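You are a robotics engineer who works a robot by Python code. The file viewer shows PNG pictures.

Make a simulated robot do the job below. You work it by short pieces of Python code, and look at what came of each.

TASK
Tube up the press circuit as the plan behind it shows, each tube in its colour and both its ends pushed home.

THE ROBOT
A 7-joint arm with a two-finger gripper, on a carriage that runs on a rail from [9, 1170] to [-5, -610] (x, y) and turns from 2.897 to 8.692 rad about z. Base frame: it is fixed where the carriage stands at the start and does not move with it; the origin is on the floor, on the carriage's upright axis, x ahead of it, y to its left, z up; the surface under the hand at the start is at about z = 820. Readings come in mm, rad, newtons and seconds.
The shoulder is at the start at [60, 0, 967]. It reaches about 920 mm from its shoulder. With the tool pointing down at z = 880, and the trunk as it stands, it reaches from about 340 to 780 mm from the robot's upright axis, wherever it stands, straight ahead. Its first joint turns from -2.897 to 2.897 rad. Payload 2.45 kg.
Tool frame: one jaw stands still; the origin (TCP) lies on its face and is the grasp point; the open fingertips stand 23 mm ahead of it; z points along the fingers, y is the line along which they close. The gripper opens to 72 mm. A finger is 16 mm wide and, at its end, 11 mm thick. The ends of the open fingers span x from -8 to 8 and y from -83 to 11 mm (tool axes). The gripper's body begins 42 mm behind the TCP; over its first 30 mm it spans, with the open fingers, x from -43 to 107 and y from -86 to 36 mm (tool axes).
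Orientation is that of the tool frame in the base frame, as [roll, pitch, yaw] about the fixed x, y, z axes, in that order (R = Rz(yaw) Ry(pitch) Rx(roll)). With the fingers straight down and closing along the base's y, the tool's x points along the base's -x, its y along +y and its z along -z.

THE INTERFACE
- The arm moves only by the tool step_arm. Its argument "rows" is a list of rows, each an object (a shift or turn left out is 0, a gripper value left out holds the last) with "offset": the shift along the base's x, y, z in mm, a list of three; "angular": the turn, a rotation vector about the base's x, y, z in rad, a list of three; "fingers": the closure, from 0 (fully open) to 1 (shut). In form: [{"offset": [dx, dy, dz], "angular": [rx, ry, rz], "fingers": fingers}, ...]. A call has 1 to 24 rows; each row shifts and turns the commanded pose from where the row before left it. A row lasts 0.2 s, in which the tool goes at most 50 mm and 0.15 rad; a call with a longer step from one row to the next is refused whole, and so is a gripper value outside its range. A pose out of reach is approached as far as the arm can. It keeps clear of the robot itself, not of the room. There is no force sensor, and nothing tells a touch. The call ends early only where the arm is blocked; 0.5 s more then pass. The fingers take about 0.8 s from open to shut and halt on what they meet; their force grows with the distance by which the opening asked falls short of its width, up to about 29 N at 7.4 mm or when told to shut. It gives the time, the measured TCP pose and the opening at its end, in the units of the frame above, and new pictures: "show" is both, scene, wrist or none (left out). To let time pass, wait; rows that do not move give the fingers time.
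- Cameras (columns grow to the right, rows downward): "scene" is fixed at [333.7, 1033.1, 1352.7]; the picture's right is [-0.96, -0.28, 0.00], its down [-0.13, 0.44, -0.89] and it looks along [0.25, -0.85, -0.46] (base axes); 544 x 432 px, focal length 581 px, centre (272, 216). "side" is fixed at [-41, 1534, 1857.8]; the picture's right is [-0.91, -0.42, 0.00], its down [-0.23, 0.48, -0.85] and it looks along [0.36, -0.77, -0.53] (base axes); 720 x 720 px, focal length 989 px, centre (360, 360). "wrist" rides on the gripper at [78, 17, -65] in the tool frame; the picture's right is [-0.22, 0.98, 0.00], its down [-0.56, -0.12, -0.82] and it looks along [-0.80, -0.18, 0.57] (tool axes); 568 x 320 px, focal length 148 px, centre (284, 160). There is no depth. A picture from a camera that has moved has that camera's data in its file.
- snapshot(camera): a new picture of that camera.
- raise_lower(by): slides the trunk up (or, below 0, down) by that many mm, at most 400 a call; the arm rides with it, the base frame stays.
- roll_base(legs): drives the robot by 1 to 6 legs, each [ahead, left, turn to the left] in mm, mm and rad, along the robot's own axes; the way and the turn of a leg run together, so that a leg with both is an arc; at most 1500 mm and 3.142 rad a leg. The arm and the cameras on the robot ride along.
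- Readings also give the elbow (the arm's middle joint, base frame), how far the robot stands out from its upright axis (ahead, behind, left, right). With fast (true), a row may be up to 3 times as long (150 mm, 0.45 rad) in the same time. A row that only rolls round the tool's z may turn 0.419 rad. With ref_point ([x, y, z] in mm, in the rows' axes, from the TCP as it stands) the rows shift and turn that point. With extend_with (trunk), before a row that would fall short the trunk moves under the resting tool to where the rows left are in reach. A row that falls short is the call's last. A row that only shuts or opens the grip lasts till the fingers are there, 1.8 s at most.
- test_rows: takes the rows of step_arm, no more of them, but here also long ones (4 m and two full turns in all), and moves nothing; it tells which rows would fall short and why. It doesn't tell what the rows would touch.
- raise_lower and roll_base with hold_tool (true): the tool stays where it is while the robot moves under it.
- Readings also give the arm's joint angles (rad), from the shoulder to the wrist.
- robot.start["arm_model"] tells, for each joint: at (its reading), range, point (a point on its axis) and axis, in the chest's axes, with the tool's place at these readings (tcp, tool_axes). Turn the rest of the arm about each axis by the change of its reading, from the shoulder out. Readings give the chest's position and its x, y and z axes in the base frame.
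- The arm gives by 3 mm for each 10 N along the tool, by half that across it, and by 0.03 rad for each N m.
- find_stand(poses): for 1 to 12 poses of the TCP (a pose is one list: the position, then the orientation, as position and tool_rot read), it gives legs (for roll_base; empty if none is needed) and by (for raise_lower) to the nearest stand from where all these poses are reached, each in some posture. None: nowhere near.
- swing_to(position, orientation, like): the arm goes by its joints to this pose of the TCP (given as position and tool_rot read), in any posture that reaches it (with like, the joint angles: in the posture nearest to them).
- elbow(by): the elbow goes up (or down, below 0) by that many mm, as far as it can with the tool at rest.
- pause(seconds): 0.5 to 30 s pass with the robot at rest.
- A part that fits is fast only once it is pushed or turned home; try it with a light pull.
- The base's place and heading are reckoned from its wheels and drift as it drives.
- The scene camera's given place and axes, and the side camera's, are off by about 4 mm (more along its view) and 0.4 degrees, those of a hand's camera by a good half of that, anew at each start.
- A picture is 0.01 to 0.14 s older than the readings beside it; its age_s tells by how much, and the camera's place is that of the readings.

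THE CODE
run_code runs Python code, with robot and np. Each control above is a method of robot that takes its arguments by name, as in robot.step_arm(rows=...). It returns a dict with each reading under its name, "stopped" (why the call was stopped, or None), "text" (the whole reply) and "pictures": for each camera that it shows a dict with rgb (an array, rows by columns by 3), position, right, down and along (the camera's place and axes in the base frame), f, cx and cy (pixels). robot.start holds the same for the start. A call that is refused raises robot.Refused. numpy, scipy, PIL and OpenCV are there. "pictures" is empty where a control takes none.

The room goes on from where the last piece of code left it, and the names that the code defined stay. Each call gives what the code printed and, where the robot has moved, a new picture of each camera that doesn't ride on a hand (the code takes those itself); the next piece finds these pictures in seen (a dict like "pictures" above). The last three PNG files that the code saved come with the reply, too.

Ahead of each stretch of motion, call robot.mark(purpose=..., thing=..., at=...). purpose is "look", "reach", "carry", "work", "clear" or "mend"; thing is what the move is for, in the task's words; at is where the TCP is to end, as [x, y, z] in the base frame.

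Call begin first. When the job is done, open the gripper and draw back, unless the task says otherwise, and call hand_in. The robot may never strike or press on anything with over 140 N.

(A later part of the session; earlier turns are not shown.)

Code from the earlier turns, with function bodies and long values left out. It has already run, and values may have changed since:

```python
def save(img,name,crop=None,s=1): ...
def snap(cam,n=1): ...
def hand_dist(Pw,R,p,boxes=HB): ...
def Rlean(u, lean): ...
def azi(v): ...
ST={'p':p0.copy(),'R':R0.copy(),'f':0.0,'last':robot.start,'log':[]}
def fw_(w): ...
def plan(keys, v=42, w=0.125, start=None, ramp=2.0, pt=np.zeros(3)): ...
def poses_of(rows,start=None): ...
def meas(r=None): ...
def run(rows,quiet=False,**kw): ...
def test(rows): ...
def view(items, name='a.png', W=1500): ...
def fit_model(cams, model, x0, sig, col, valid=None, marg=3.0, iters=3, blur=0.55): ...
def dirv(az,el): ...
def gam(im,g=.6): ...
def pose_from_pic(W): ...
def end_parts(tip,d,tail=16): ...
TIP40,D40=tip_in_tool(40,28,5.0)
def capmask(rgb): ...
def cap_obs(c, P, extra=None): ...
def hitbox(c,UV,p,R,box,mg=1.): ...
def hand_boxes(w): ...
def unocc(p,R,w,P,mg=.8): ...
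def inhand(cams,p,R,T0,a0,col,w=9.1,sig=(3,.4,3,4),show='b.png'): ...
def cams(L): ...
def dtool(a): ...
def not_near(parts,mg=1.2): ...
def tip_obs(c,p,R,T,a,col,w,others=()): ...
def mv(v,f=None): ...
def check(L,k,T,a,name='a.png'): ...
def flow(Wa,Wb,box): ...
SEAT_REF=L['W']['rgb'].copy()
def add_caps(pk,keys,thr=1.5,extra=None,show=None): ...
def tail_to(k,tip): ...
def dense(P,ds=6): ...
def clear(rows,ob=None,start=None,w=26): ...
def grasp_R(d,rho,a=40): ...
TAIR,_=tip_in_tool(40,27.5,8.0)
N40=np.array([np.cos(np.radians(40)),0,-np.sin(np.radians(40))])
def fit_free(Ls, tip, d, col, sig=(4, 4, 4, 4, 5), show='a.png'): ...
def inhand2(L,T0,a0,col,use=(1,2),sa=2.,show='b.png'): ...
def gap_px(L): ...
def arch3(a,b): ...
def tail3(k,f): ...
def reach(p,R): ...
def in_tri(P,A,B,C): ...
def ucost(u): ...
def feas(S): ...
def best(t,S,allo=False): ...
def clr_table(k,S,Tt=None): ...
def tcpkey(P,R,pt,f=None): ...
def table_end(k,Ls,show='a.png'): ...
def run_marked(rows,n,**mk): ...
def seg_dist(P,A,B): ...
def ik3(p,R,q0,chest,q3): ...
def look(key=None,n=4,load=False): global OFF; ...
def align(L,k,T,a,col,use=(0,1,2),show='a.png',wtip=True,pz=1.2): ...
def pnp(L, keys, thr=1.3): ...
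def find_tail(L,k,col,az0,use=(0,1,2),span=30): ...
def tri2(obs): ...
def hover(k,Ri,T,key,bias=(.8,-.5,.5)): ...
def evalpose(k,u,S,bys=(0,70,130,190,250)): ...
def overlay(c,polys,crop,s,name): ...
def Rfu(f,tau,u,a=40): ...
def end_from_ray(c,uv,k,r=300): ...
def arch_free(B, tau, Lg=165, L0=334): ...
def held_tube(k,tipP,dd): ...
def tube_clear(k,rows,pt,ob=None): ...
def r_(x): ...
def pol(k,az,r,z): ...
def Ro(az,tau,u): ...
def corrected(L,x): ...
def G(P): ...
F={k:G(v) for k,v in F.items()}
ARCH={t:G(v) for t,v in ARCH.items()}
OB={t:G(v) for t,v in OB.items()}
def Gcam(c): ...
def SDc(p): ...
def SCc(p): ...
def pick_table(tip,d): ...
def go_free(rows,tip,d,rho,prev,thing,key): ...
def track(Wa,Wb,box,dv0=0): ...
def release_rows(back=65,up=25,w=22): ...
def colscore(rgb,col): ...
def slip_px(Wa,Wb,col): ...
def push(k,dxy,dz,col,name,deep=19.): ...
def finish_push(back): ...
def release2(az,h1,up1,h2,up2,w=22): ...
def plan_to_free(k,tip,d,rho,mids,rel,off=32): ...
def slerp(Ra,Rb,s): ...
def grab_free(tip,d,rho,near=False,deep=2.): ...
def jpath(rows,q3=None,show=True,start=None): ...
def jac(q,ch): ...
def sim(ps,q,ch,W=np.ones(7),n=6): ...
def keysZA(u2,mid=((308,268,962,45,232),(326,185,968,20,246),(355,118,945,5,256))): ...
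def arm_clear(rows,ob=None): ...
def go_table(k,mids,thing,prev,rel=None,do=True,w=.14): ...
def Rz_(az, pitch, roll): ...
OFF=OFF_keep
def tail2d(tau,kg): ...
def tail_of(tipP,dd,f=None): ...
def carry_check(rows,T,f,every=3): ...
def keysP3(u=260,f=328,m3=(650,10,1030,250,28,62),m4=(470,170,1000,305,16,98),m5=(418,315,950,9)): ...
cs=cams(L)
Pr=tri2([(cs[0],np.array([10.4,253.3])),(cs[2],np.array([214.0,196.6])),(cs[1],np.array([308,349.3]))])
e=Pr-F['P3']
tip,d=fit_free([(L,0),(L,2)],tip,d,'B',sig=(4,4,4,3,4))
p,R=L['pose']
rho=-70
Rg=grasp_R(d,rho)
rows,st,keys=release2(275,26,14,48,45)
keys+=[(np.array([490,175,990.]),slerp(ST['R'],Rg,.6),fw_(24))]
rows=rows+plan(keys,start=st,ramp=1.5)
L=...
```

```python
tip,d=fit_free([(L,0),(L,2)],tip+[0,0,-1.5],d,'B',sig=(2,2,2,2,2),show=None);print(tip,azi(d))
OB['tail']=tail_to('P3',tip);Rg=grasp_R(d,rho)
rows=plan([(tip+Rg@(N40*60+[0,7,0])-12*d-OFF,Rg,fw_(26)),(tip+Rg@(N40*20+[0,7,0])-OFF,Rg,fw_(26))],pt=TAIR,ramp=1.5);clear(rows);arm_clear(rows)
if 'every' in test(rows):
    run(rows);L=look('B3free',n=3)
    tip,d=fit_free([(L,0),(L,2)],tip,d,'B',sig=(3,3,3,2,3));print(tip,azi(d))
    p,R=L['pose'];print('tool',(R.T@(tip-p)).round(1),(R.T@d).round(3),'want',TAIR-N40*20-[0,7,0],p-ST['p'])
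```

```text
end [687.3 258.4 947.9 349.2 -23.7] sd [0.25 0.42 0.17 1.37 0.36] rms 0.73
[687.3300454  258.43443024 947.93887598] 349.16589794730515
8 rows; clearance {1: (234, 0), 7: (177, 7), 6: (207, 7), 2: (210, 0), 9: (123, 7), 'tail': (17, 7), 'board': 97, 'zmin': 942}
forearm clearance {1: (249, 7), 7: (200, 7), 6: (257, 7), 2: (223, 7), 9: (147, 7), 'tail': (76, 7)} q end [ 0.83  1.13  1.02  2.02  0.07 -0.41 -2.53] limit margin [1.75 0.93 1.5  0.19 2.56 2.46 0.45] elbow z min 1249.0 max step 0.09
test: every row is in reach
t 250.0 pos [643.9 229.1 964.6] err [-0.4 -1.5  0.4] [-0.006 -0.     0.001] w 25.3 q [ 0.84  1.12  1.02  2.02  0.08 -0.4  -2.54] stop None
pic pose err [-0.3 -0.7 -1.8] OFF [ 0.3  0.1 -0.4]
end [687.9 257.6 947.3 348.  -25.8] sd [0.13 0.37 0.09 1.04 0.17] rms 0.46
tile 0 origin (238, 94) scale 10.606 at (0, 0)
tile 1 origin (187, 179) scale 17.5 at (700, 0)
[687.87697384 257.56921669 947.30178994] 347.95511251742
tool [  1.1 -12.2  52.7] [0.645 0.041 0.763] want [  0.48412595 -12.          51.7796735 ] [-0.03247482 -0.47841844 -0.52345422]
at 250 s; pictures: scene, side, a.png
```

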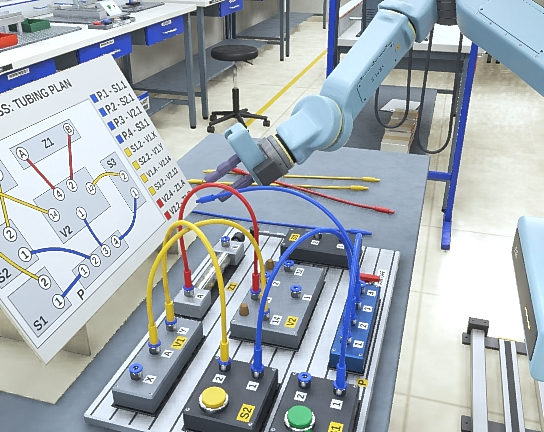

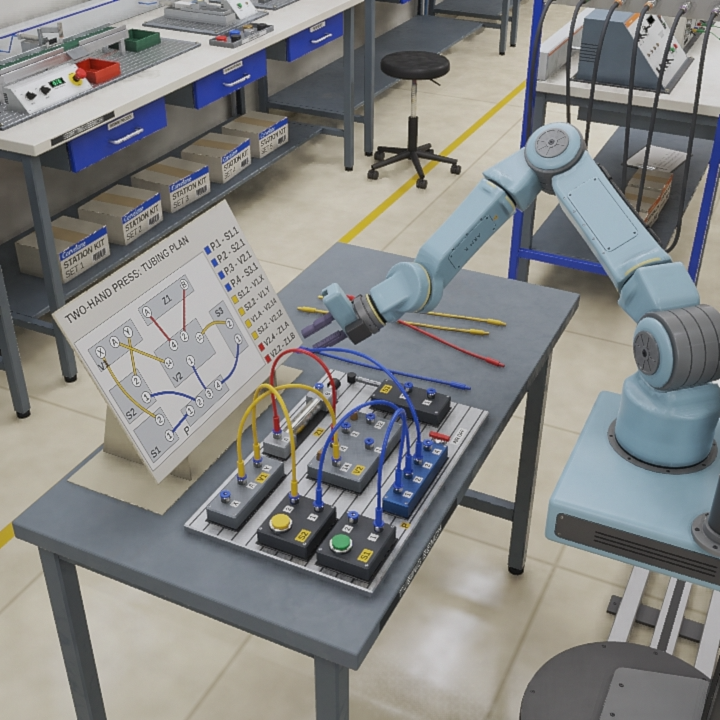

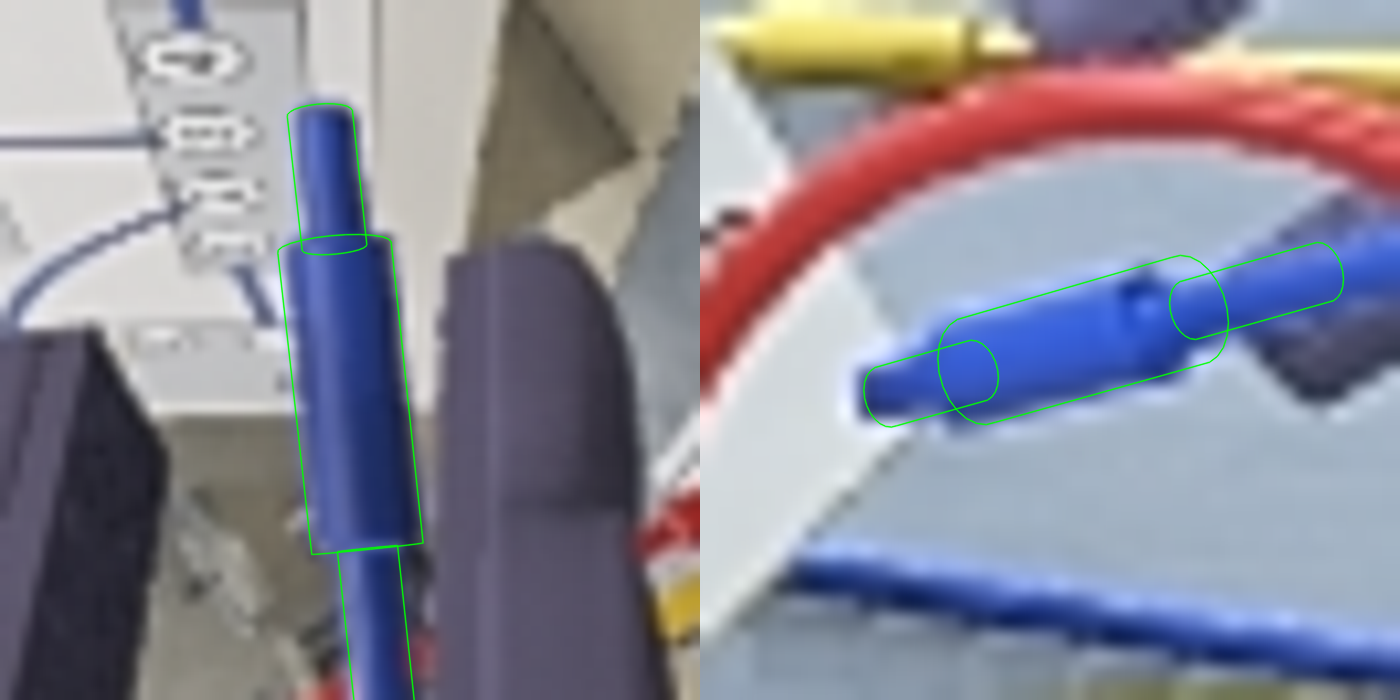

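```python
d=dirv(340,-26);tip,d=fit_free([(L,0),(L,2)],tip,d,'B',sig=(3,3,3,.2,3));print(tip,azi(d))
Rg=grab_free(tip,d,rho,near=False,deep=2.)
L=look('B3grab',n=3);T1,nn=inhand2(L,TAIR,40,'B',use=(2,))
k='P3';u2=258
keys=[(pol(k,343,245,968),Ro(343,42,266)),(pol(k,349,165,965),Ro(349,18,262)),(pol(k,356,105,940),Ro(356,4,259)),(F['V21']+[0,-2,45],Rlean(u2,40))]
rows=plan(keys,pt=T1);clear(rows,w=10);arm_clear(rows+[mv([0,0,-14])]*4);test(rows);tube_clear(k,rows,T1)
for u in(240,250,260,270,280):
    Rr=Rlean(u,40);pp=F['V21']-[0,0,10.5]-Rr@T1;Ad=dense(ARCH[3]);far=np.linalg.norm(Ad-F['V21'],axis=1)>60
    print(u,'own',int(hand_dist(Ad[far],Rr,pp).min()-3),{t:int(hand_dist(P,Rr,pp).min()-3) for t,P in OB.items()})
```

```text
end [687.3 255.2 947.5 340.1 -25.1] sd [0.12 0.25 0.08 0.24 0.17] rms 0.45
tile 0 origin (238, 94) scale 10.606 at (0, 0)
tile 1 origin (187, 179) scale 17.5 at (700, 0)
[687.30640496 255.24672732 947.54285293] 340.1142521664674
t 251.9 pos [646.9 256.6 962.6] err [-1.2  0.5 -0.5] [-0.002  0.003  0.004] w 8.8 q [ 0.71  1.07  0.96  2.06  0.29 -0.63 -2.41] stop None
pic pose err [-0.4  0.5 -1.3] OFF [-0.   0.2 -0.4]
wrist tip px [270.7   97.05] [-0.09 -0.26] 0.31
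wrist only: along, depth [0.2  0.18] [16.07 -4.45 38.97]
cam 2 depth, angle, along [ 2.87 -1.6   4.25] [0.47 1.59 0.59] 0.48
tile 0 origin (246, 92) scale 12.5 at (0, 0)
tile 1 origin (177, 172) scale 12.5 at (700, 0)
12 rows; clearance {1: (99, 11), 7: (60, 11), 6: (151, 8), 2: (77, 11), 9: (22, 9), 'board': 94, 'zmin': 936}
forearm clearance {1: (130, 15), 7: (117, 15), 6: (213, 9), 2: (103, 15), 9: (83, 15)} q end [ 0.57  0.98  0.81  2.18  0.68  0.08 -2.15] limit margin [2.15 1.01 1.59 0.37 2.18 2.26 0.59] elbow z min 1273.0 max step 0.13
test: every row is in reach
   {1: 71, 7: 104, 6: 179, 2: 33, 9: 59, 'top': 1018}
   {1: 70, 7: 110, 6: 179, 2: 33, 9: 63, 'top': 1036}
   {1: 69, 7: 117, 6: 175, 2: 33, 9: 64, 'top': 1054}
   {1: 68, 7: 113, 6: 164, 2: 33, 9: 54, 'top': 1069}
   {1: 67, 7: 85, 6: 162, 2: 33, 9: 34, 'top': 1077}
   {1: 68, 7: 67, 6: 170, 2: 33, 9: 43, 'top': 1070}
   {1: 68, 7: 67, 6: 172, 2: 33, 9: 47, 'top': 1066}
240 own 10 {1: 85, 7: 57, 6: 165, 2: 56, 9: 35}
250 own 9 {1: 92, 7: 57, 6: 163, 2: 63, 9: 31}
260 own 8 {1: 99, 7: 56, 6: 160, 2: 70, 9: 28}
270 own 6 {1: 100, 7: 52, 6: 152, 2: 76, 9: 26}
280 own 5 {1: 101, 7: 47, 6: 138, 2: 76, 9: 26}
at 252 s; pictures: scene, side, a.png, b.png
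```

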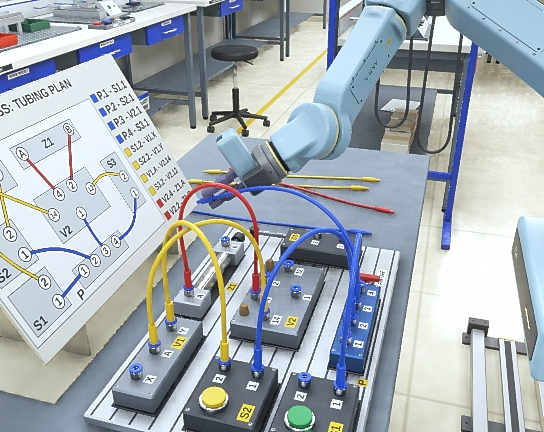

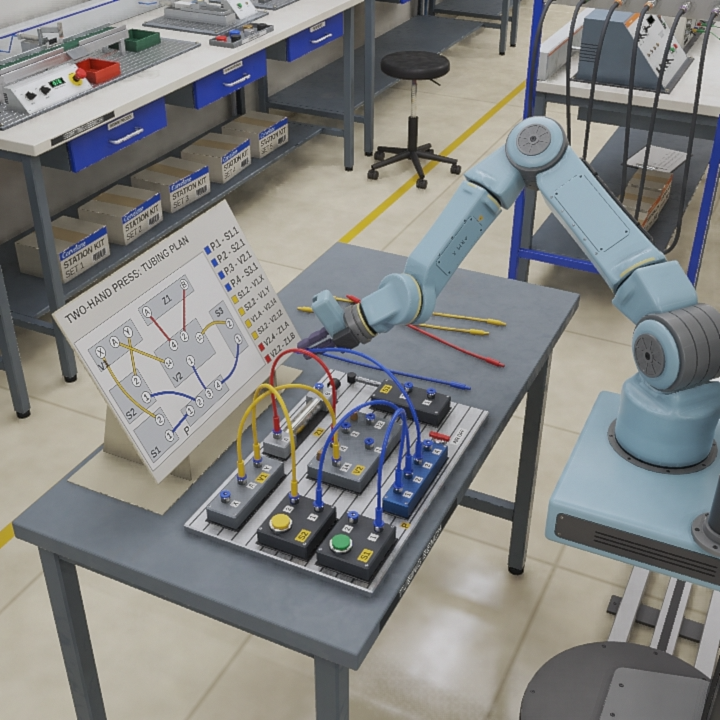

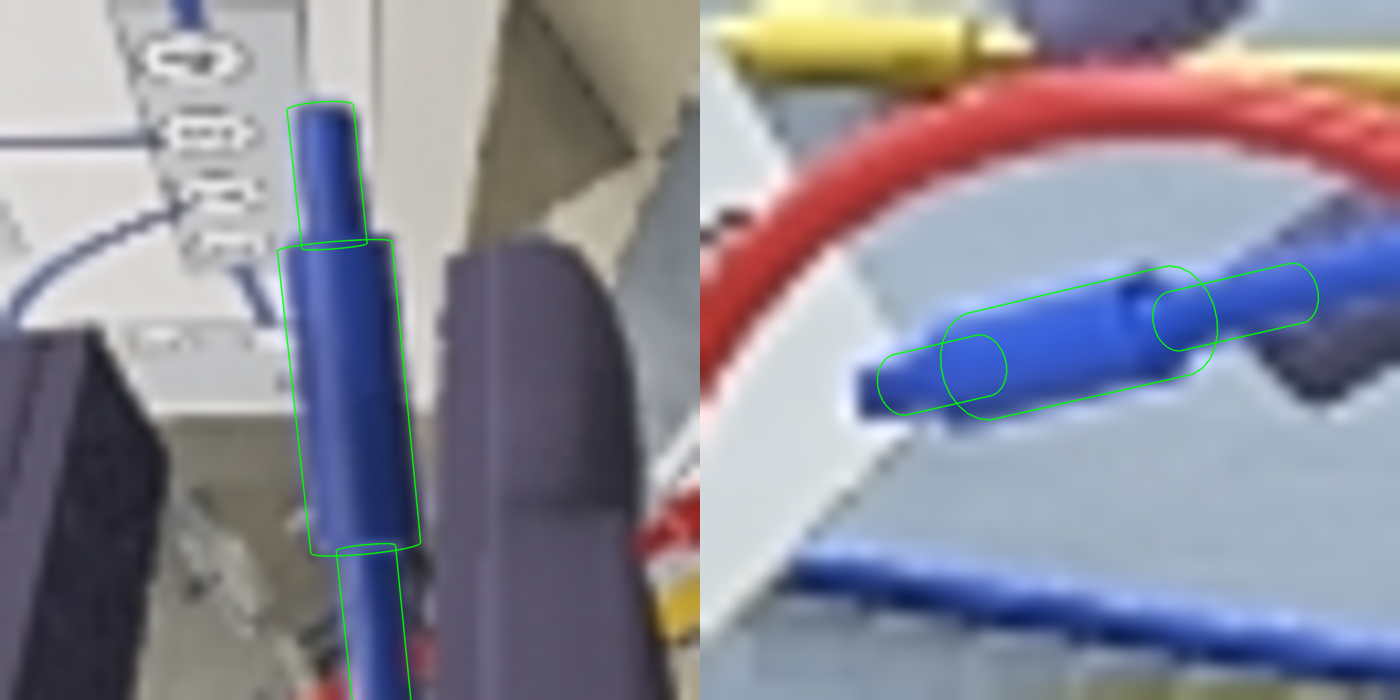

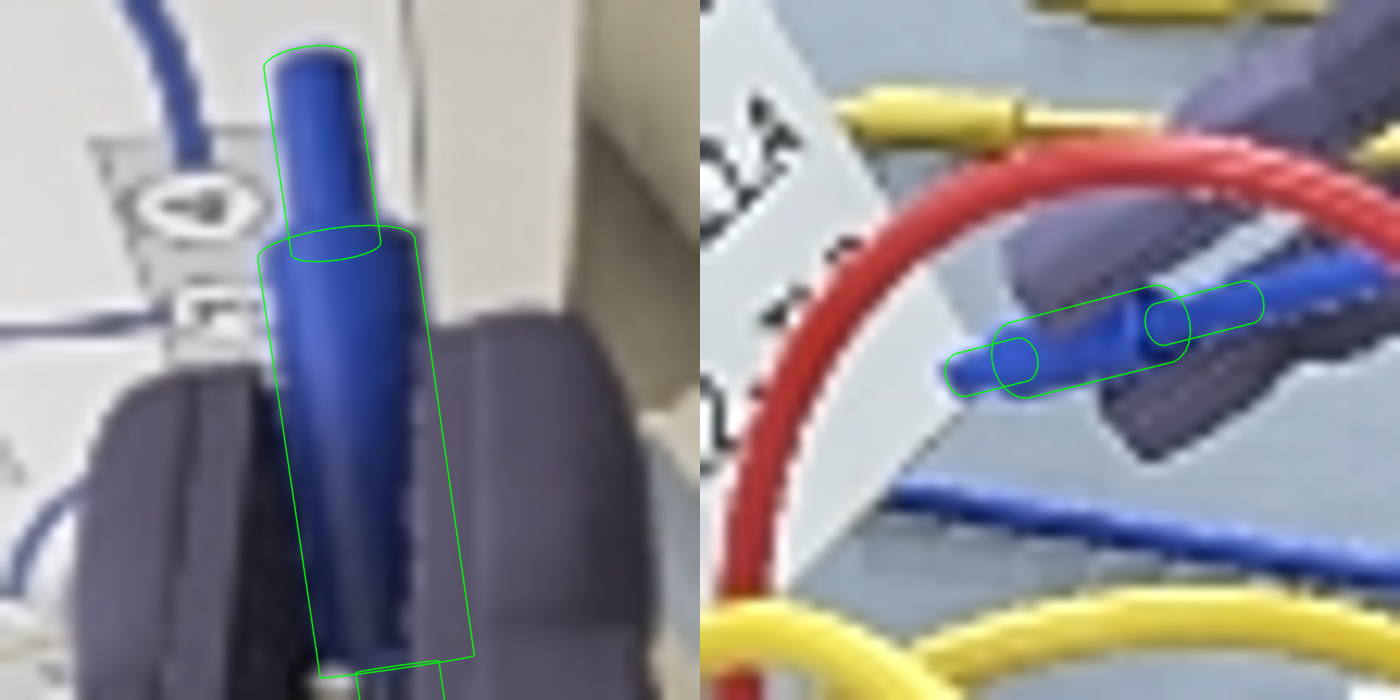

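```python
u2=252
keys=[(pol(k,342,245,968),Ro(342,42,264)),(pol(k,347,165,965),Ro(347,18,258)),(pol(k,355,105,938),Ro(355,4,253)),(F['V21']+[0,0,32],Rlean(u2,40))]
rows=plan(keys,pt=T1);clear(rows,w=10);arm_clear(rows+[mv([0,0,-14])]*3)
if 'every' in test(rows):
    robot.mark(purpose='carry',thing='free end of blue tube to V2.1',at=list(map(float,F['V21']+[0,0,13]-Rlean(u2,40)@T1)))
    run(rows);L=look('V21a');T=T1.copy();A_=40.
    x=pnp(L,['V21','V22','V212','P4'],thr=2.)
    T1,nn=inhand2(corrected(L,x),T1,40,'B')
```

```text
12 rows; clearance {1: (96, 11), 7: (58, 11), 6: (157, 8), 2: (70, 11), 9: (26, 9), 'board': 94, 'zmin': 923}
forearm clearance {1: (123, 14), 7: (116, 14), 6: (213, 11), 2: (96, 14), 9: (84, 14)} q end [ 0.62  1.03  0.9   2.22  0.76 -0.09 -2.08] limit margin [2.14 1.01 1.59 0.33 2.09 2.26 0.6 ] elbow z min 1273.0 max step 0.12
test: every row is in reach
t 254.8 pos [492.5 335.3 947.2] err [-0.2 -0.4 -0.1] [0.001 0.006 0.002] w 8.8 q [ 0.61  0.88  0.88  2.23  0.68  0.04 -1.99] stop None
pic pose err [ 0.4  0.  -0. ] OFF [-0.1  0.2 -0.3]
pnp ['V21', 'V22'] hand shift [ 1.05 -2.7  -1.17] [-0.0007 -0.0007  0.0001] sd [0.51 0.6  0.45] res [-0.  -0.1 -0.   0.1]
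wrist tip px [270.57  96.95] [-0.12 -0.07] 0.39
wrist only: along, depth [-0.04  0.36] [16.32 -4.45 38.71]
cam 1 depth, angle, along [-1.   -0.9  -1.03] [0.33 1.67 0.39] 0.31
cam 2 depth, angle, along [-1.08  3.8  -0.92] [0.49 2.26 0.49] 1.26
tile 0 origin (246, 92) scale 8.929 at (0, 0)
tile 1 origin (348, 393) scale 11.364 at (500, 0)
tile 2 origin (268, 230) scale 8.929 at (1000, 0)
at 255 s; pictures: scene, side, b.png
```

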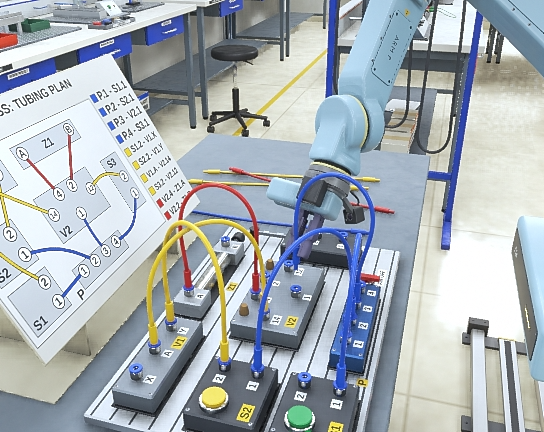

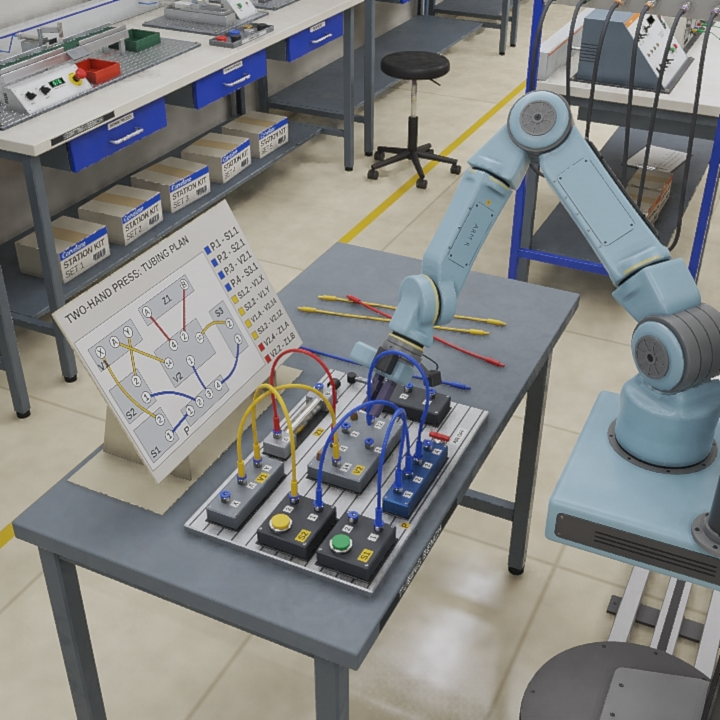

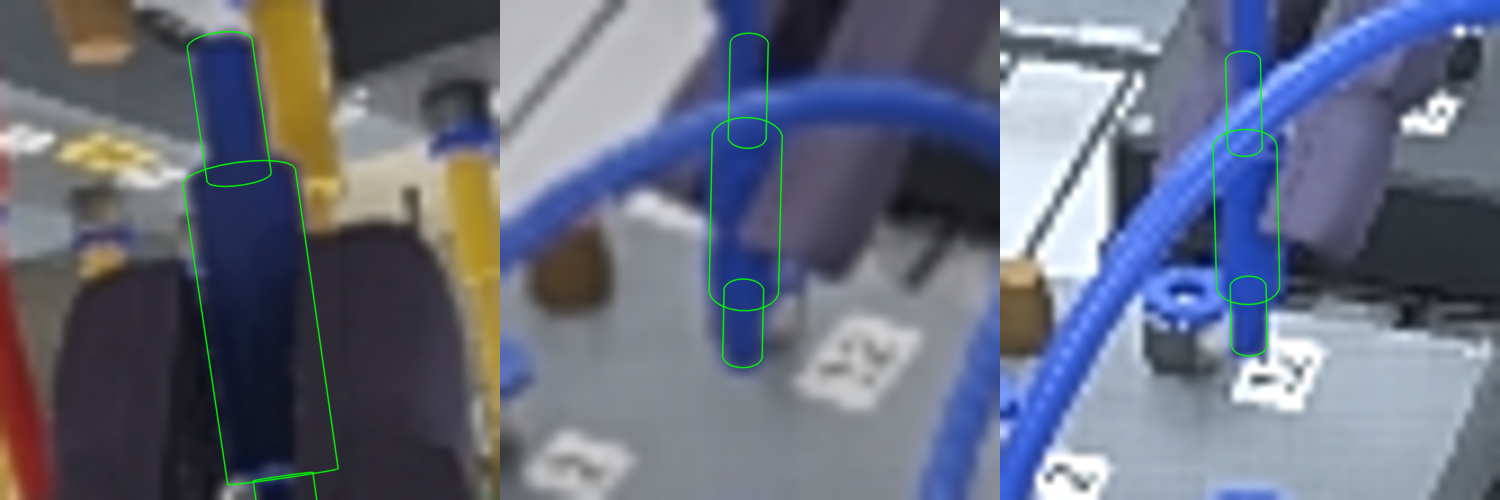

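```python
T=T1-.7*nn-.3*D40;k='V21'
L=hover(k,Rlean(u2,A_),T,'V21h',bias=(.8,-2.3,-.3))
x=pnp(L,['V21','V22','V212','P4'],thr=2.)
D=align(L,k,T,A_,'B',pz=2.5)
p,R=corrected(L,x)['pose'];print('pnp only',(F[k]-p-R@T).round(2))
```

```text
t 255.4 pos [493.3 336.3 929.2] err [ 1.4 -1.1  0.6] [-0.001  0.004  0.002] w 8.8 q [ 0.61  0.95  0.89  2.23  0.68 -0.01 -1.98] stop None
pic pose err [-0.4  0.3 -0.5] OFF [-0.1  0.2 -0.4]
pnp ['V21', 'V22', 'V212'] hand shift [ 0.26 -3.65 -0.15] [-0.0009  0.0001  0.0022] sd [0.37 0.24 0.25] res [-0.1 -0.   0.5 -0.1 -0.2  0.1]
cam 0 cap shift [2.32 1.32] 0.8 tip shift [-0.03 -0.65] [0.09 0.14] 0.44
cam 1 cap shift [ 0.05 -0.04] 0.3 tip shift [-0.27 -0.62] [0.18 0.33] 0.3
cam 2 cap shift [-0.2  -0.26] 1.1 tip shift [-1.01 -0.17] [0.14 0.29] 0.32
correction [-1.25  1.86  1.6 ] sd [0.18 0.33 0.32] res [ 0.2  0.4  0.1 -0.7 -0.1 -0.1] tip->hole [ -0.65  -0.09 -11.83]
tile 0 origin (238, 60) scale 8.333 at (0, 0)
tile 1 origin (349, 417) scale 12.5 at (500, 0)
tile 2 origin (270, 257) scale 9.615 at (1000, 0)
pnp only [  0.36   1.72 -13.28]
at 255 s; pictures: scene, side, a.png
```

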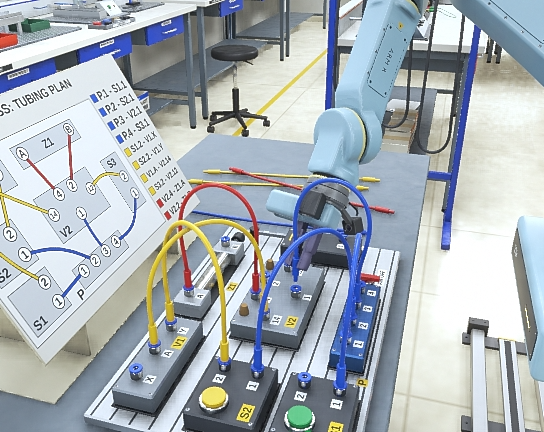

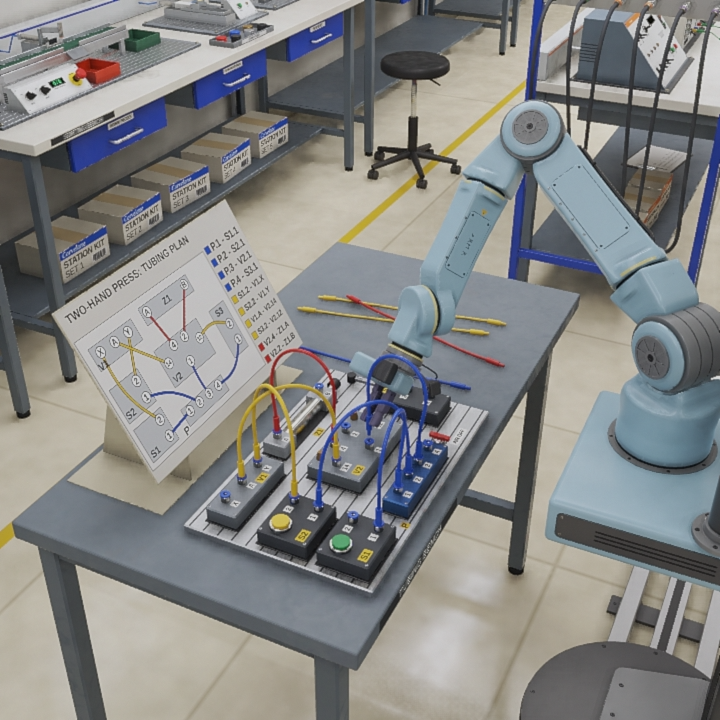

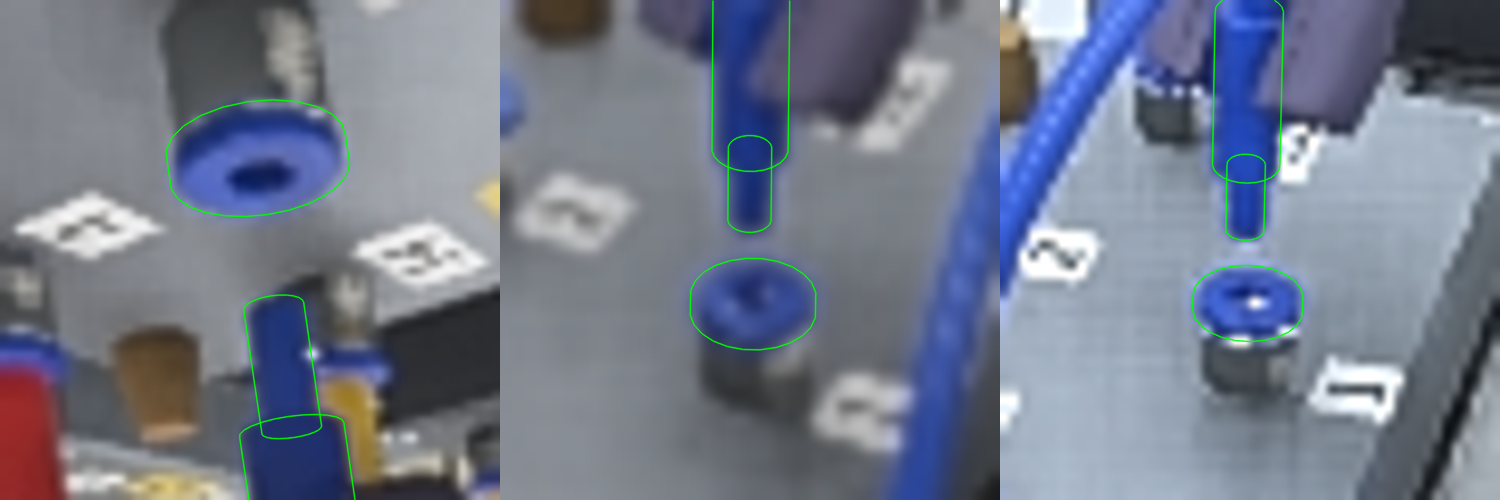

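```python
def push(k,dxy,dz,col,name,deep=18.5):
    z0=ST['p'][2]-dz+OFF[2];W0=snap('wrist',3)
    robot.mark(purpose='work',thing='push '+name+' home',at=list(map(float,ST['p']+[dxy[0],dxy[1],-dz-10.4])))
    run([mv([dxy[0],dxy[1],-(dz-5)*.55]),mv([0,0,-(dz-5)*.45]),mv([0,0,-3.5]),mv([0,0,-2.5]),mv([0,0,-3]),mv([0,0,-3])])
    W=snap('wrist');dep=z0-(meas()[0][2]+pose_from_pic(W)[0][2])/2;print('depth after 7 mm:',round(dep,1))
    if dep<1.5:
        save(gam(W['rgb'])[70:155,240:310],'b.png',s=8);raise RuntimeError('did not enter')
    r=robot.step_arm(rows=[mv([0,0,-(deep-7)/4])]*4);ST['last']=r;ST['p']=ST['p']-[0,0,deep-7]
    Wa=snap('wrist',3);d1=z0-(meas()[0][2]+pose_from_pic(Wa)[0][2])/2;sp=slip_px(W0,Wa,col);print('pressed: depth',round(d1,1),'give',round(deep-d1,1),'slip px',round(sp,1),r['stopped'])
    globals().update(PW=(W0,W,Wa))
    if r['stopped']:print(r['text']);raise RuntimeError('stopped')
    if sp>3.2 or deep-d1<6:
        save(np.hstack([gam(x)[85:155,250:300] for x in(SEAT_REF,W0['rgb'],W['rgb'],Wa['rgb'])]),'b.png',s=7);raise RuntimeError('slipped or little force; still pressing')
    finish_push(deep-10.6-(sp/1.35 if sp>.8 else 0))
push('V21',(-.5,.1),12.,'B','blue tube in V2.1')
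L=look('V21s',load=True)
view([(c,F['V21']+[0,0,8],h) for c,h in zip(cams(L),(30,20,26))],'a.png')
```

```text
t 256.8 pos [492.1 336.2 912.7] err [ 0.7 -1.3  3.1] [0.003 0.    0.003] w 8.8 q [ 0.62  1.    0.89  2.23  0.66 -0.06 -1.98] stop None
depth after 7 mm: 4.7
pressed: depth 16.0 give 2.5 slip px 6.9 None
Traceback (most recent call last):
  File "code135", line 15, in <module>
    push('V21',(-.5,.1),12.,'B','blue tube in V2.1')
    ~~~~^^^^^^^^^^^^^^^^^^^^^^^^^^^^^^^^^^^^^^^^^^^^
  File "code135", line 13, in push
    save(np.hstack([gam(x)[85:155,250:300] for x in(SEAT_REF,W0['rgb'],W['rgb'],Wa['rgb'])]),'b.png',s=7);raise RuntimeError('slipped or little force; still pressing')
                                                                                                          ^^^^^^^^^^^^^^^^^^^^^^^^^^^^^^^^^^^^^^^^^^^^^^^^^^^^^^^^^^^^^
RuntimeError: slipped or little force; still pressing
at 258 s; pictures: scene, side, b.png
```

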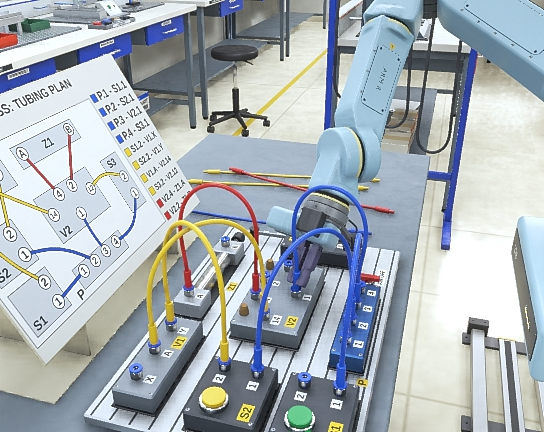

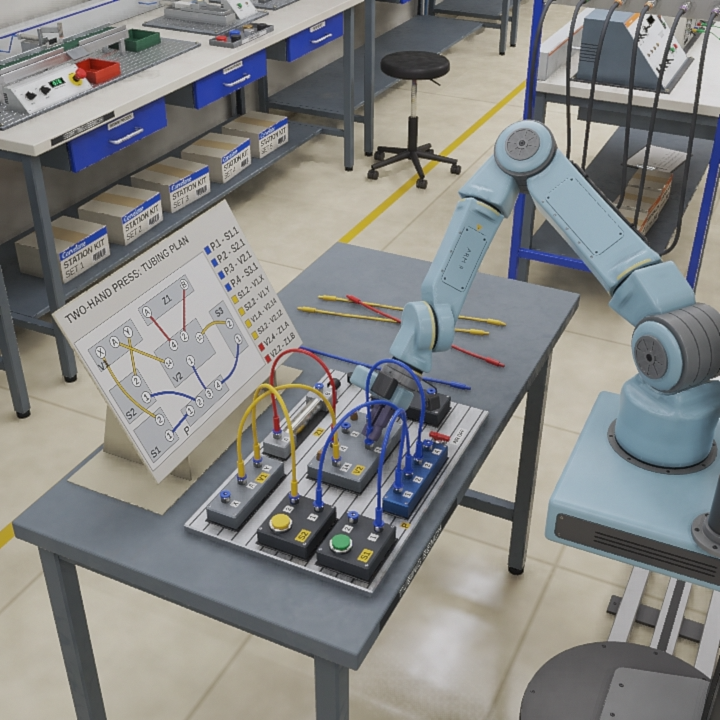

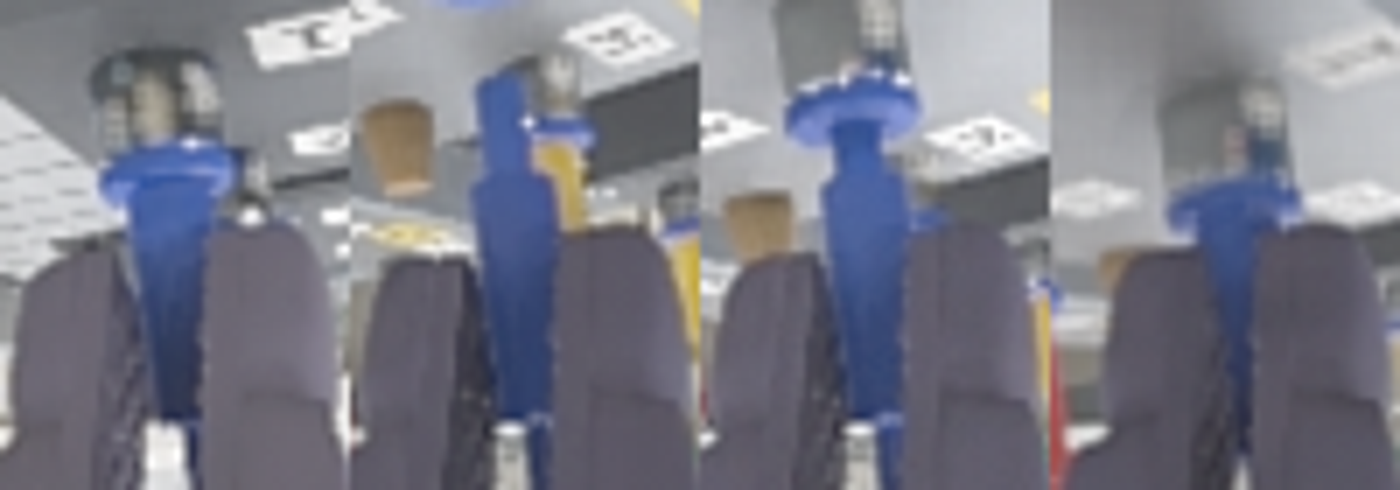

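```python
print(ST['last']['width'],ST['last']['position'],ST['p'].round(1),ST['last']['tool_rot'])
L=look('V21s',load=True);cs=cams(L)
seat=lambda k:end_parts(F[k]-[0,0,10.6],np.array([0,0,-1.]))[1:]
view([(c,F['V21']+[0,0,14],h) for c,h in zip(cs,(36,22,28))]+[(c,F['V21']+[0,0,14],h,seat('V21')) for c,h in zip(cs,(36,22,28))],'a.png')
p,R=L['pose'];print('axis in tool',(R.T@(F['V21']-[0,0,10.6]-p-[.3,-3.3,0])).round(1))
```

```text
10.6 [492.1, 335.8, 901.6] [491.4 337.5 898.1] [-3.119, 0.701, -1.877]
pic pose err [-0.8 -0.6  0.2] OFF [-0.1  0.2 -0.4]
tile 0 origin (239, 99) scale 6.944 at (0, 0)
tile 1 origin (347, 412) scale 11.364 at (500, 0)
tile 2 origin (268, 252) scale 8.929 at (1000, 0)
tile 3 origin (239, 99) scale 6.944 at (0, 500)
tile 4 origin (347, 412) scale 11.364 at (500, 500)
tile 5 origin (268, 252) scale 8.929 at (1000, 500)
axis in tool [10.9 -4.2 37.2]
at 260 s; pictures: a.png
```

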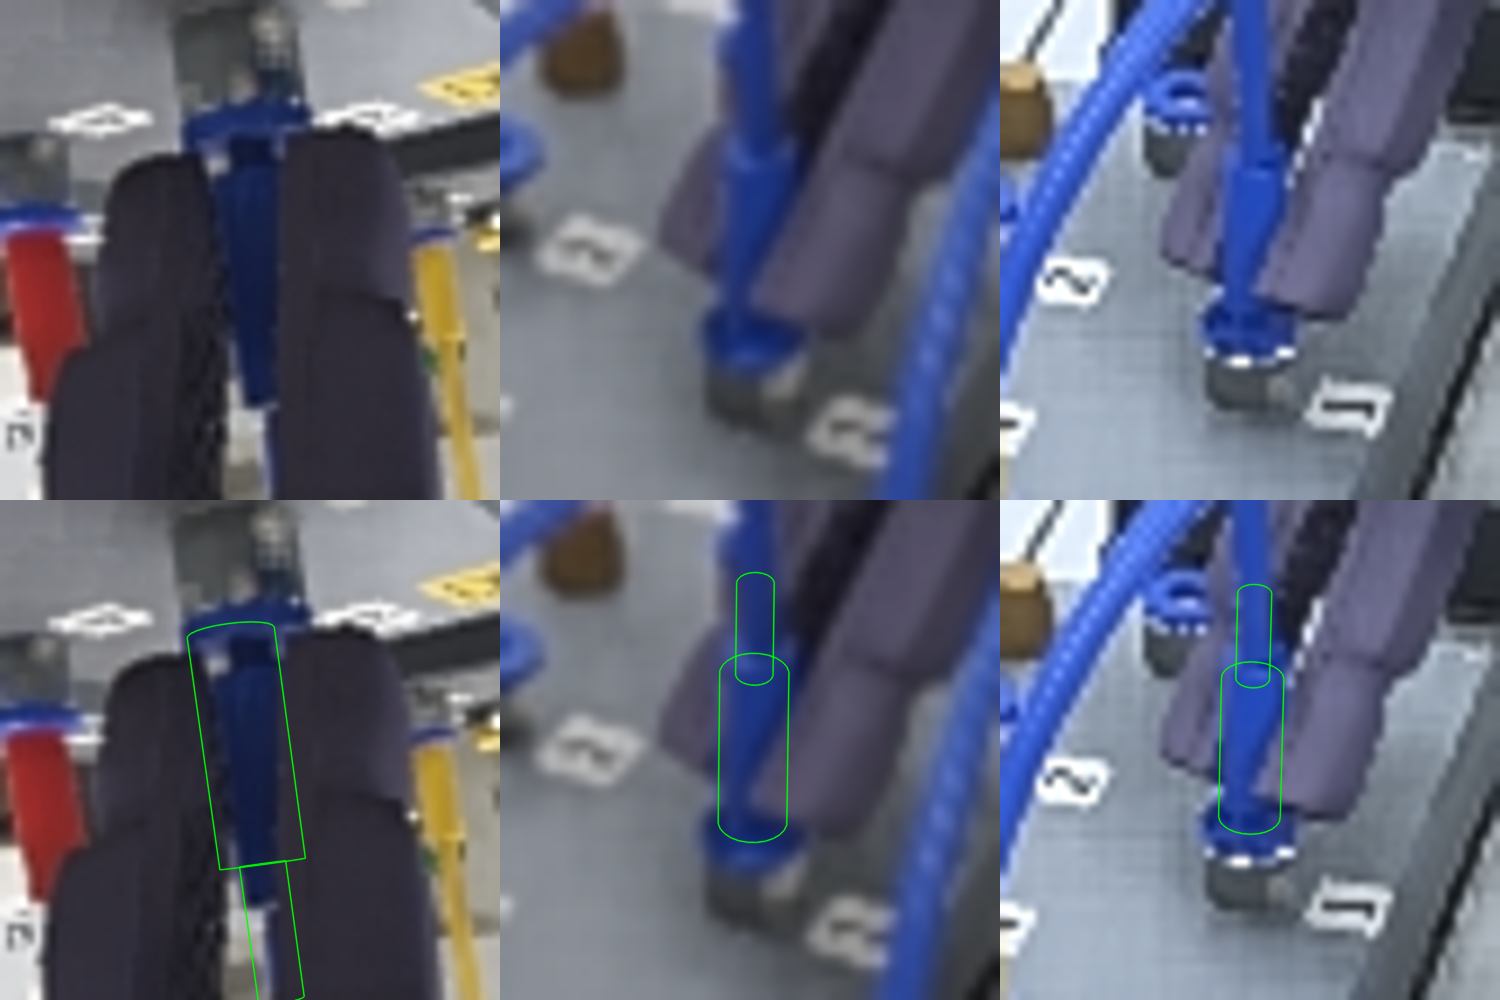

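```python
r=robot.snapshot(camera='wrist');print({k:v for k,v in r.items() if k in('time_s','position','tool_rot','width','text')})
Wn=snap('wrist',3)
save(np.hstack([gam(x['rgb'])[90:170,245:305] for x in(PW[1],PW[2],L['W'],Wn)]),'b.png',s=6)
for i in(1,2):
    c=cs[i];oc=unocc(*L['pose'],9.,F['V21']+[0,0,14])
    def tw(x):
        dd=np.array([x[1],x[2],-1.]);dd/=np.linalg.norm(dd);return F['V21']+dd*(10.6-x[0]),dd
    x_,sd_,rms=fit_model([c],lambda x,j:end_parts(*tw(x))[1:],[2,0,0],(3,.05,.05),'B',oc);print(i,x_.round(2),sd_.round(2),rms)
view([(c,F['V21']+[0,0,20],h) for c,h in zip(cs[1:],(20,24))],'a.png')
```

```text
{'text': 'taken'}
1 [-4.32  0.05  0.02] [0.58 0.07 0.06] 0.5986157066823158
2 [-2.86  0.05  0.02] [0.46 0.02 0.06] 0.7716228968340904
tile 0 origin (349, 411) scale 17.5 at (0, 0)
tile 1 origin (272, 252) scale 14.583 at (700, 0)
at 260 s; pictures: b.png, a.png
```

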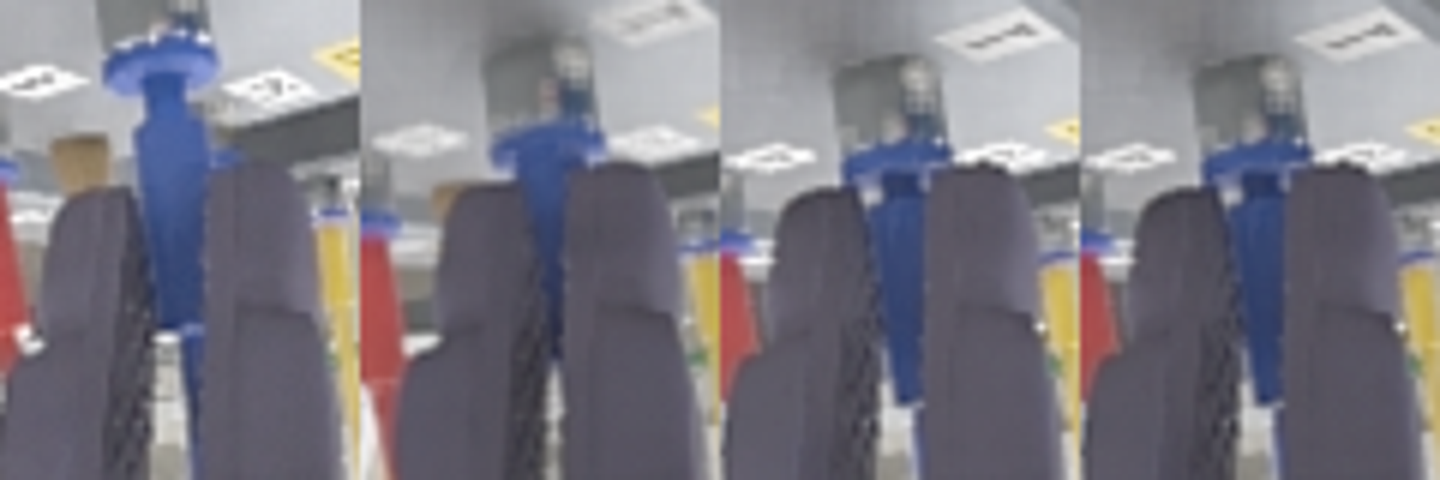

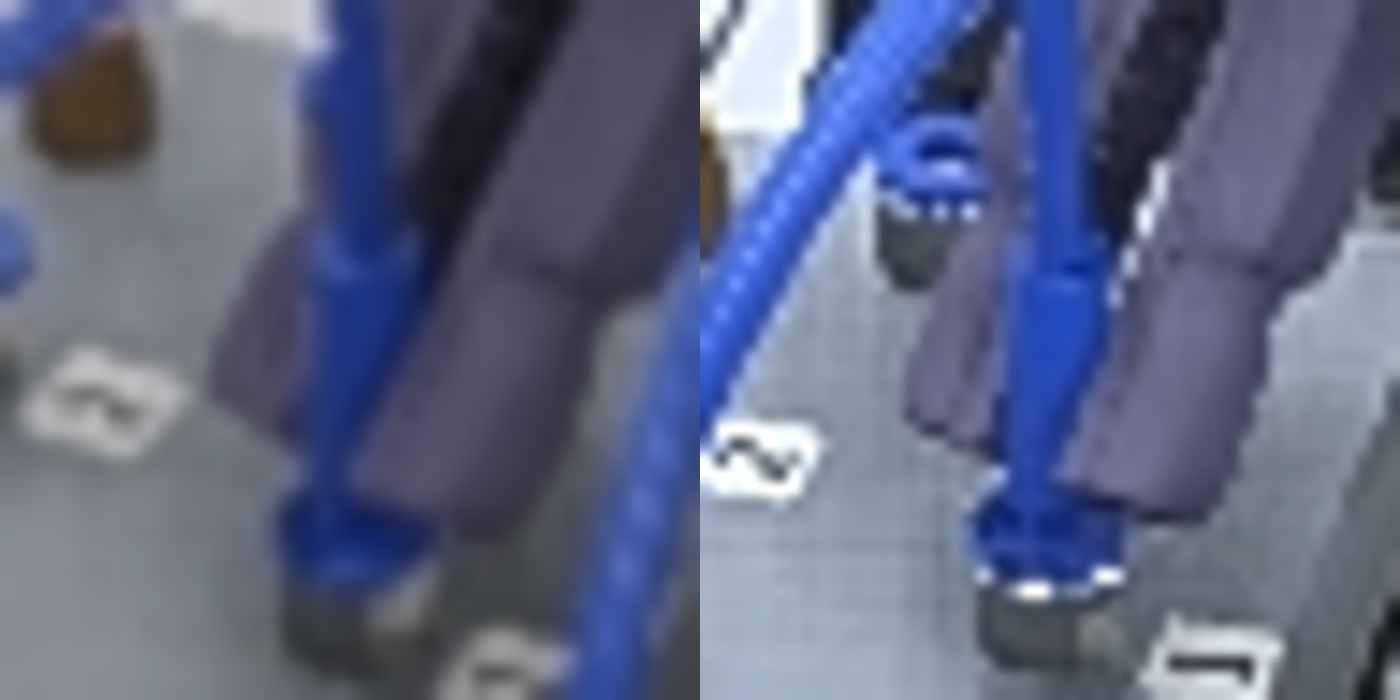

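```python
R=ST['R'];Tt=TAIR+2.5*N40;Tt[1]=-4.7
tipw=F['V21']-[0,0,7.2];pt_=tipw-R@Tt-[.3,-3.3,0]-OFF;print(pt_-ST['p'],R.T@(pt_-ST['p']))
robot.mark(purpose='mend',thing='regrip blue tube at V2.1',at=list(map(float,pt_)))
dlt=pt_-ST['p']-[0,0,3]-R@[0,2.5,0]
rows=[mv([0,0,3]),mv([0,0,0],fw_(17)),mv(R@[0,2.5,0]),mv(dlt*.5+R@[0,1.25,0]),mv(dlt*.5+R@[0,1.25,0])]
run(rows);L=look('V21r',n=3)
x=pnp(L,['V22','V212','P4'],thr=2.5);Lc=corrected(L,x);cs=cams(Lc)
view([(c,F['V21']+[0,0,14],h,end_parts(tipw,np.array([0,0,-1.]))[1:]) for c,h in zip(cs,(36,22,28))],'a.png')
p,R2=Lc['pose'];print('tip in tool',(R2.T@(tipw-p)).round(1),'want',Tt-[0,2.5,0])
```

```text
[ 1.55139784  3.53423809 10.17714038] [-9.48386248 -0.3833274  -5.32740773]
t 261.8 pos [490.2 341.8 907.6] err [-0.4 -0.  -0.7] [-0.002  0.003  0.001] w 16.9 q [ 0.62  1.03  0.91  2.23  0.84 -0.1  -2.14] stop None
pic pose err [-0.2  1.6  0.7] OFF [-0.1  0.2 -0.3]
pnp ['V22', 'V212'] hand shift [-0.8  -4.48  0.12] [-0.0013  0.0006  0.0014] sd [0.86 0.39 0.39] res [ 0.3 -0.2 -0.2  0.1]
tile 0 origin (234, 89) scale 6.944 at (0, 0)
tile 1 origin (347, 412) scale 11.364 at (500, 0)
tile 2 origin (268, 252) scale 8.929 at (1000, 0)
tip in tool [16.9 -8.1 38.4] want [17.72012592 -7.2        37.31695228]
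at 262 s; pictures: scene, side, a.png
```

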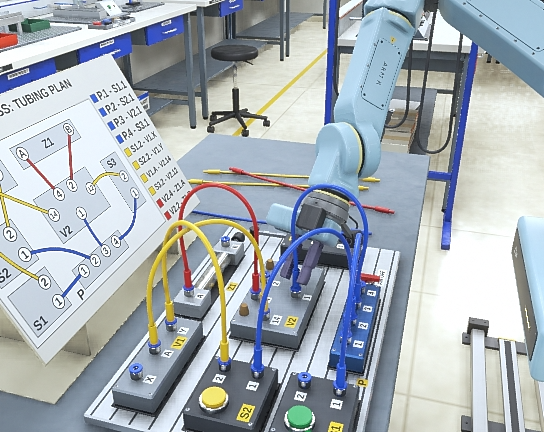

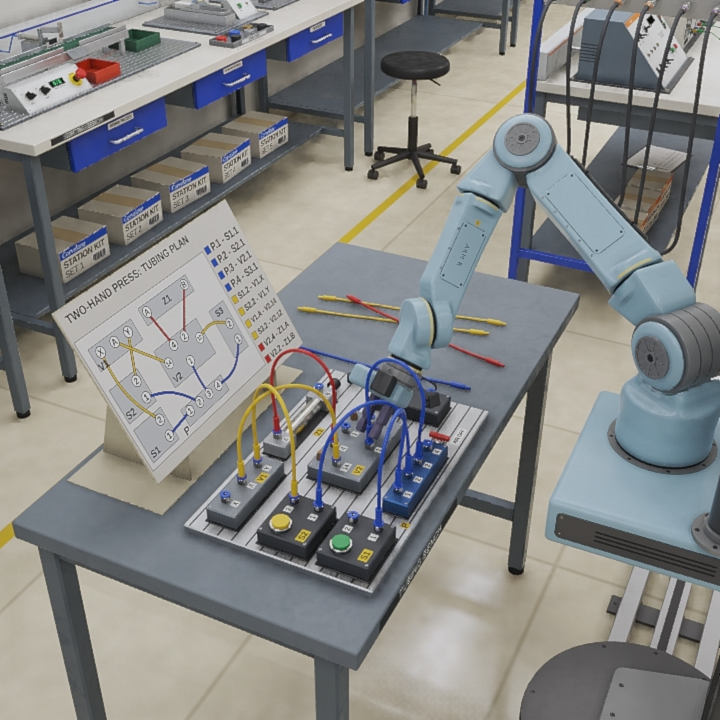

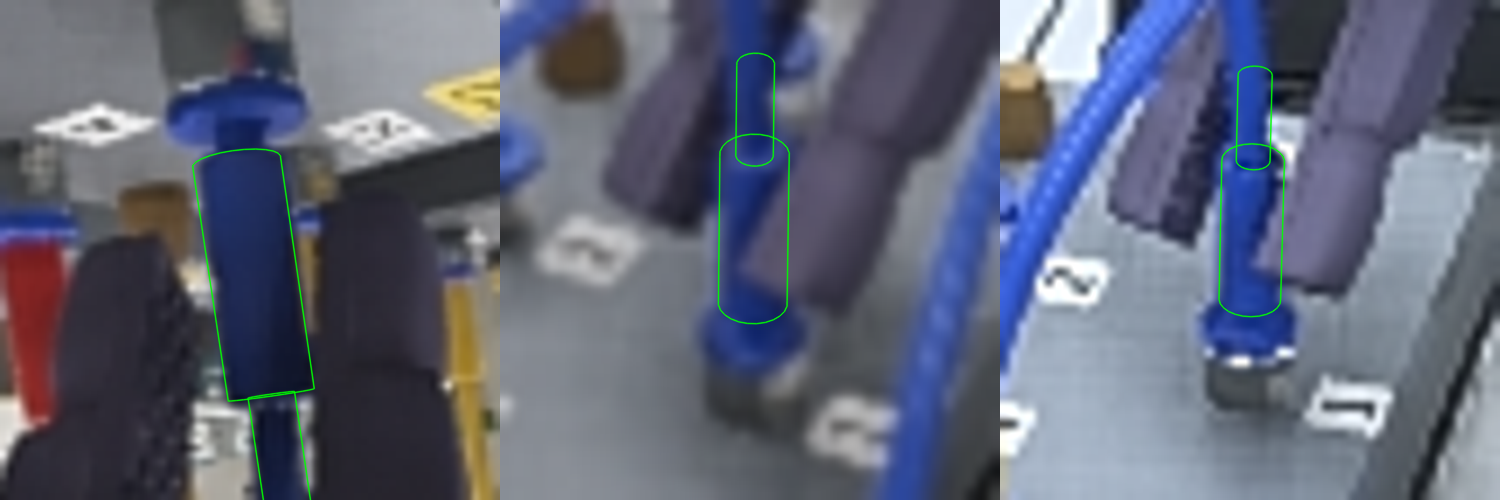

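```python
run([mv(R@([0,-3.0,0]-N40*1.2),fw_(13)),mv([0,0,0],1)])
W0=snap('wrist',3)
robot.mark(purpose='work',thing='push blue tube in V2.1 home',at=list(map(float,ST['p']-[0,0,3.4])))
z0=ST['p'][2]+OFF[2]+7.2
r=robot.step_arm(rows=[mv([0,0,-11.6/4])]*4);ST['last']=r;ST['p']=ST['p']-[0,0,11.6]
Wa=snap('wrist',3);d1=z0-(meas()[0][2]+pose_from_pic(Wa)[0][2])/2;sp=slip_px(W0,Wa,'B');print('pressed: depth',round(d1,1),'give',round(18.8-d1,1),'slip px',round(sp,1),r['stopped'],r['width'])
PW=(W0,W0,Wa)
if sp<2 and 18.8-d1>6:
    finish_push(18.8-10.6-(sp/1.35 if sp>.8 else 0))
else:save(np.hstack([gam(x)[85:165,250:300] for x in(SEAT_REF,W0['rgb'],Wa['rgb'])]),'b.png',s=7)
L=look('V21s',load=True)
view([(c,F['V21']+[0,0,8],h) for c,h in zip(cams(L),(30,20,26))],'a.png')
```

```text
t 262.5 pos [493.5 342.4 907.1] err [-0.3  0.3 -1.2] [-0.002  0.004  0.001] w 8.8 q [ 0.61  1.02  0.9   2.22  0.83 -0.08 -2.14] stop None
pressed: depth 10.3 give 8.5 slip px -0.4 None 8.8
t 264.3 pos [493.4 343.1 905.7] err [-0.4  1.  -1.7] [-0.002  0.003  0.001] w 8.8 q [ 0.61  1.03  0.9   2.22  0.82 -0.09 -2.13] stop None
pulled: collar moved px (array([ 0.07, -0.08]), 0.97)
pic pose err [-1.2  0.7 -2. ] OFF [-0.1  0.2 -0.3]
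tile 0 origin (239, 89) scale 8.333 at (0, 0)
tile 1 origin (349, 417) scale 12.5 at (500, 0)
tile 2 origin (270, 257) scale 9.615 at (1000, 0)
at 264 s; pictures: scene, side, b.png, a.png
```

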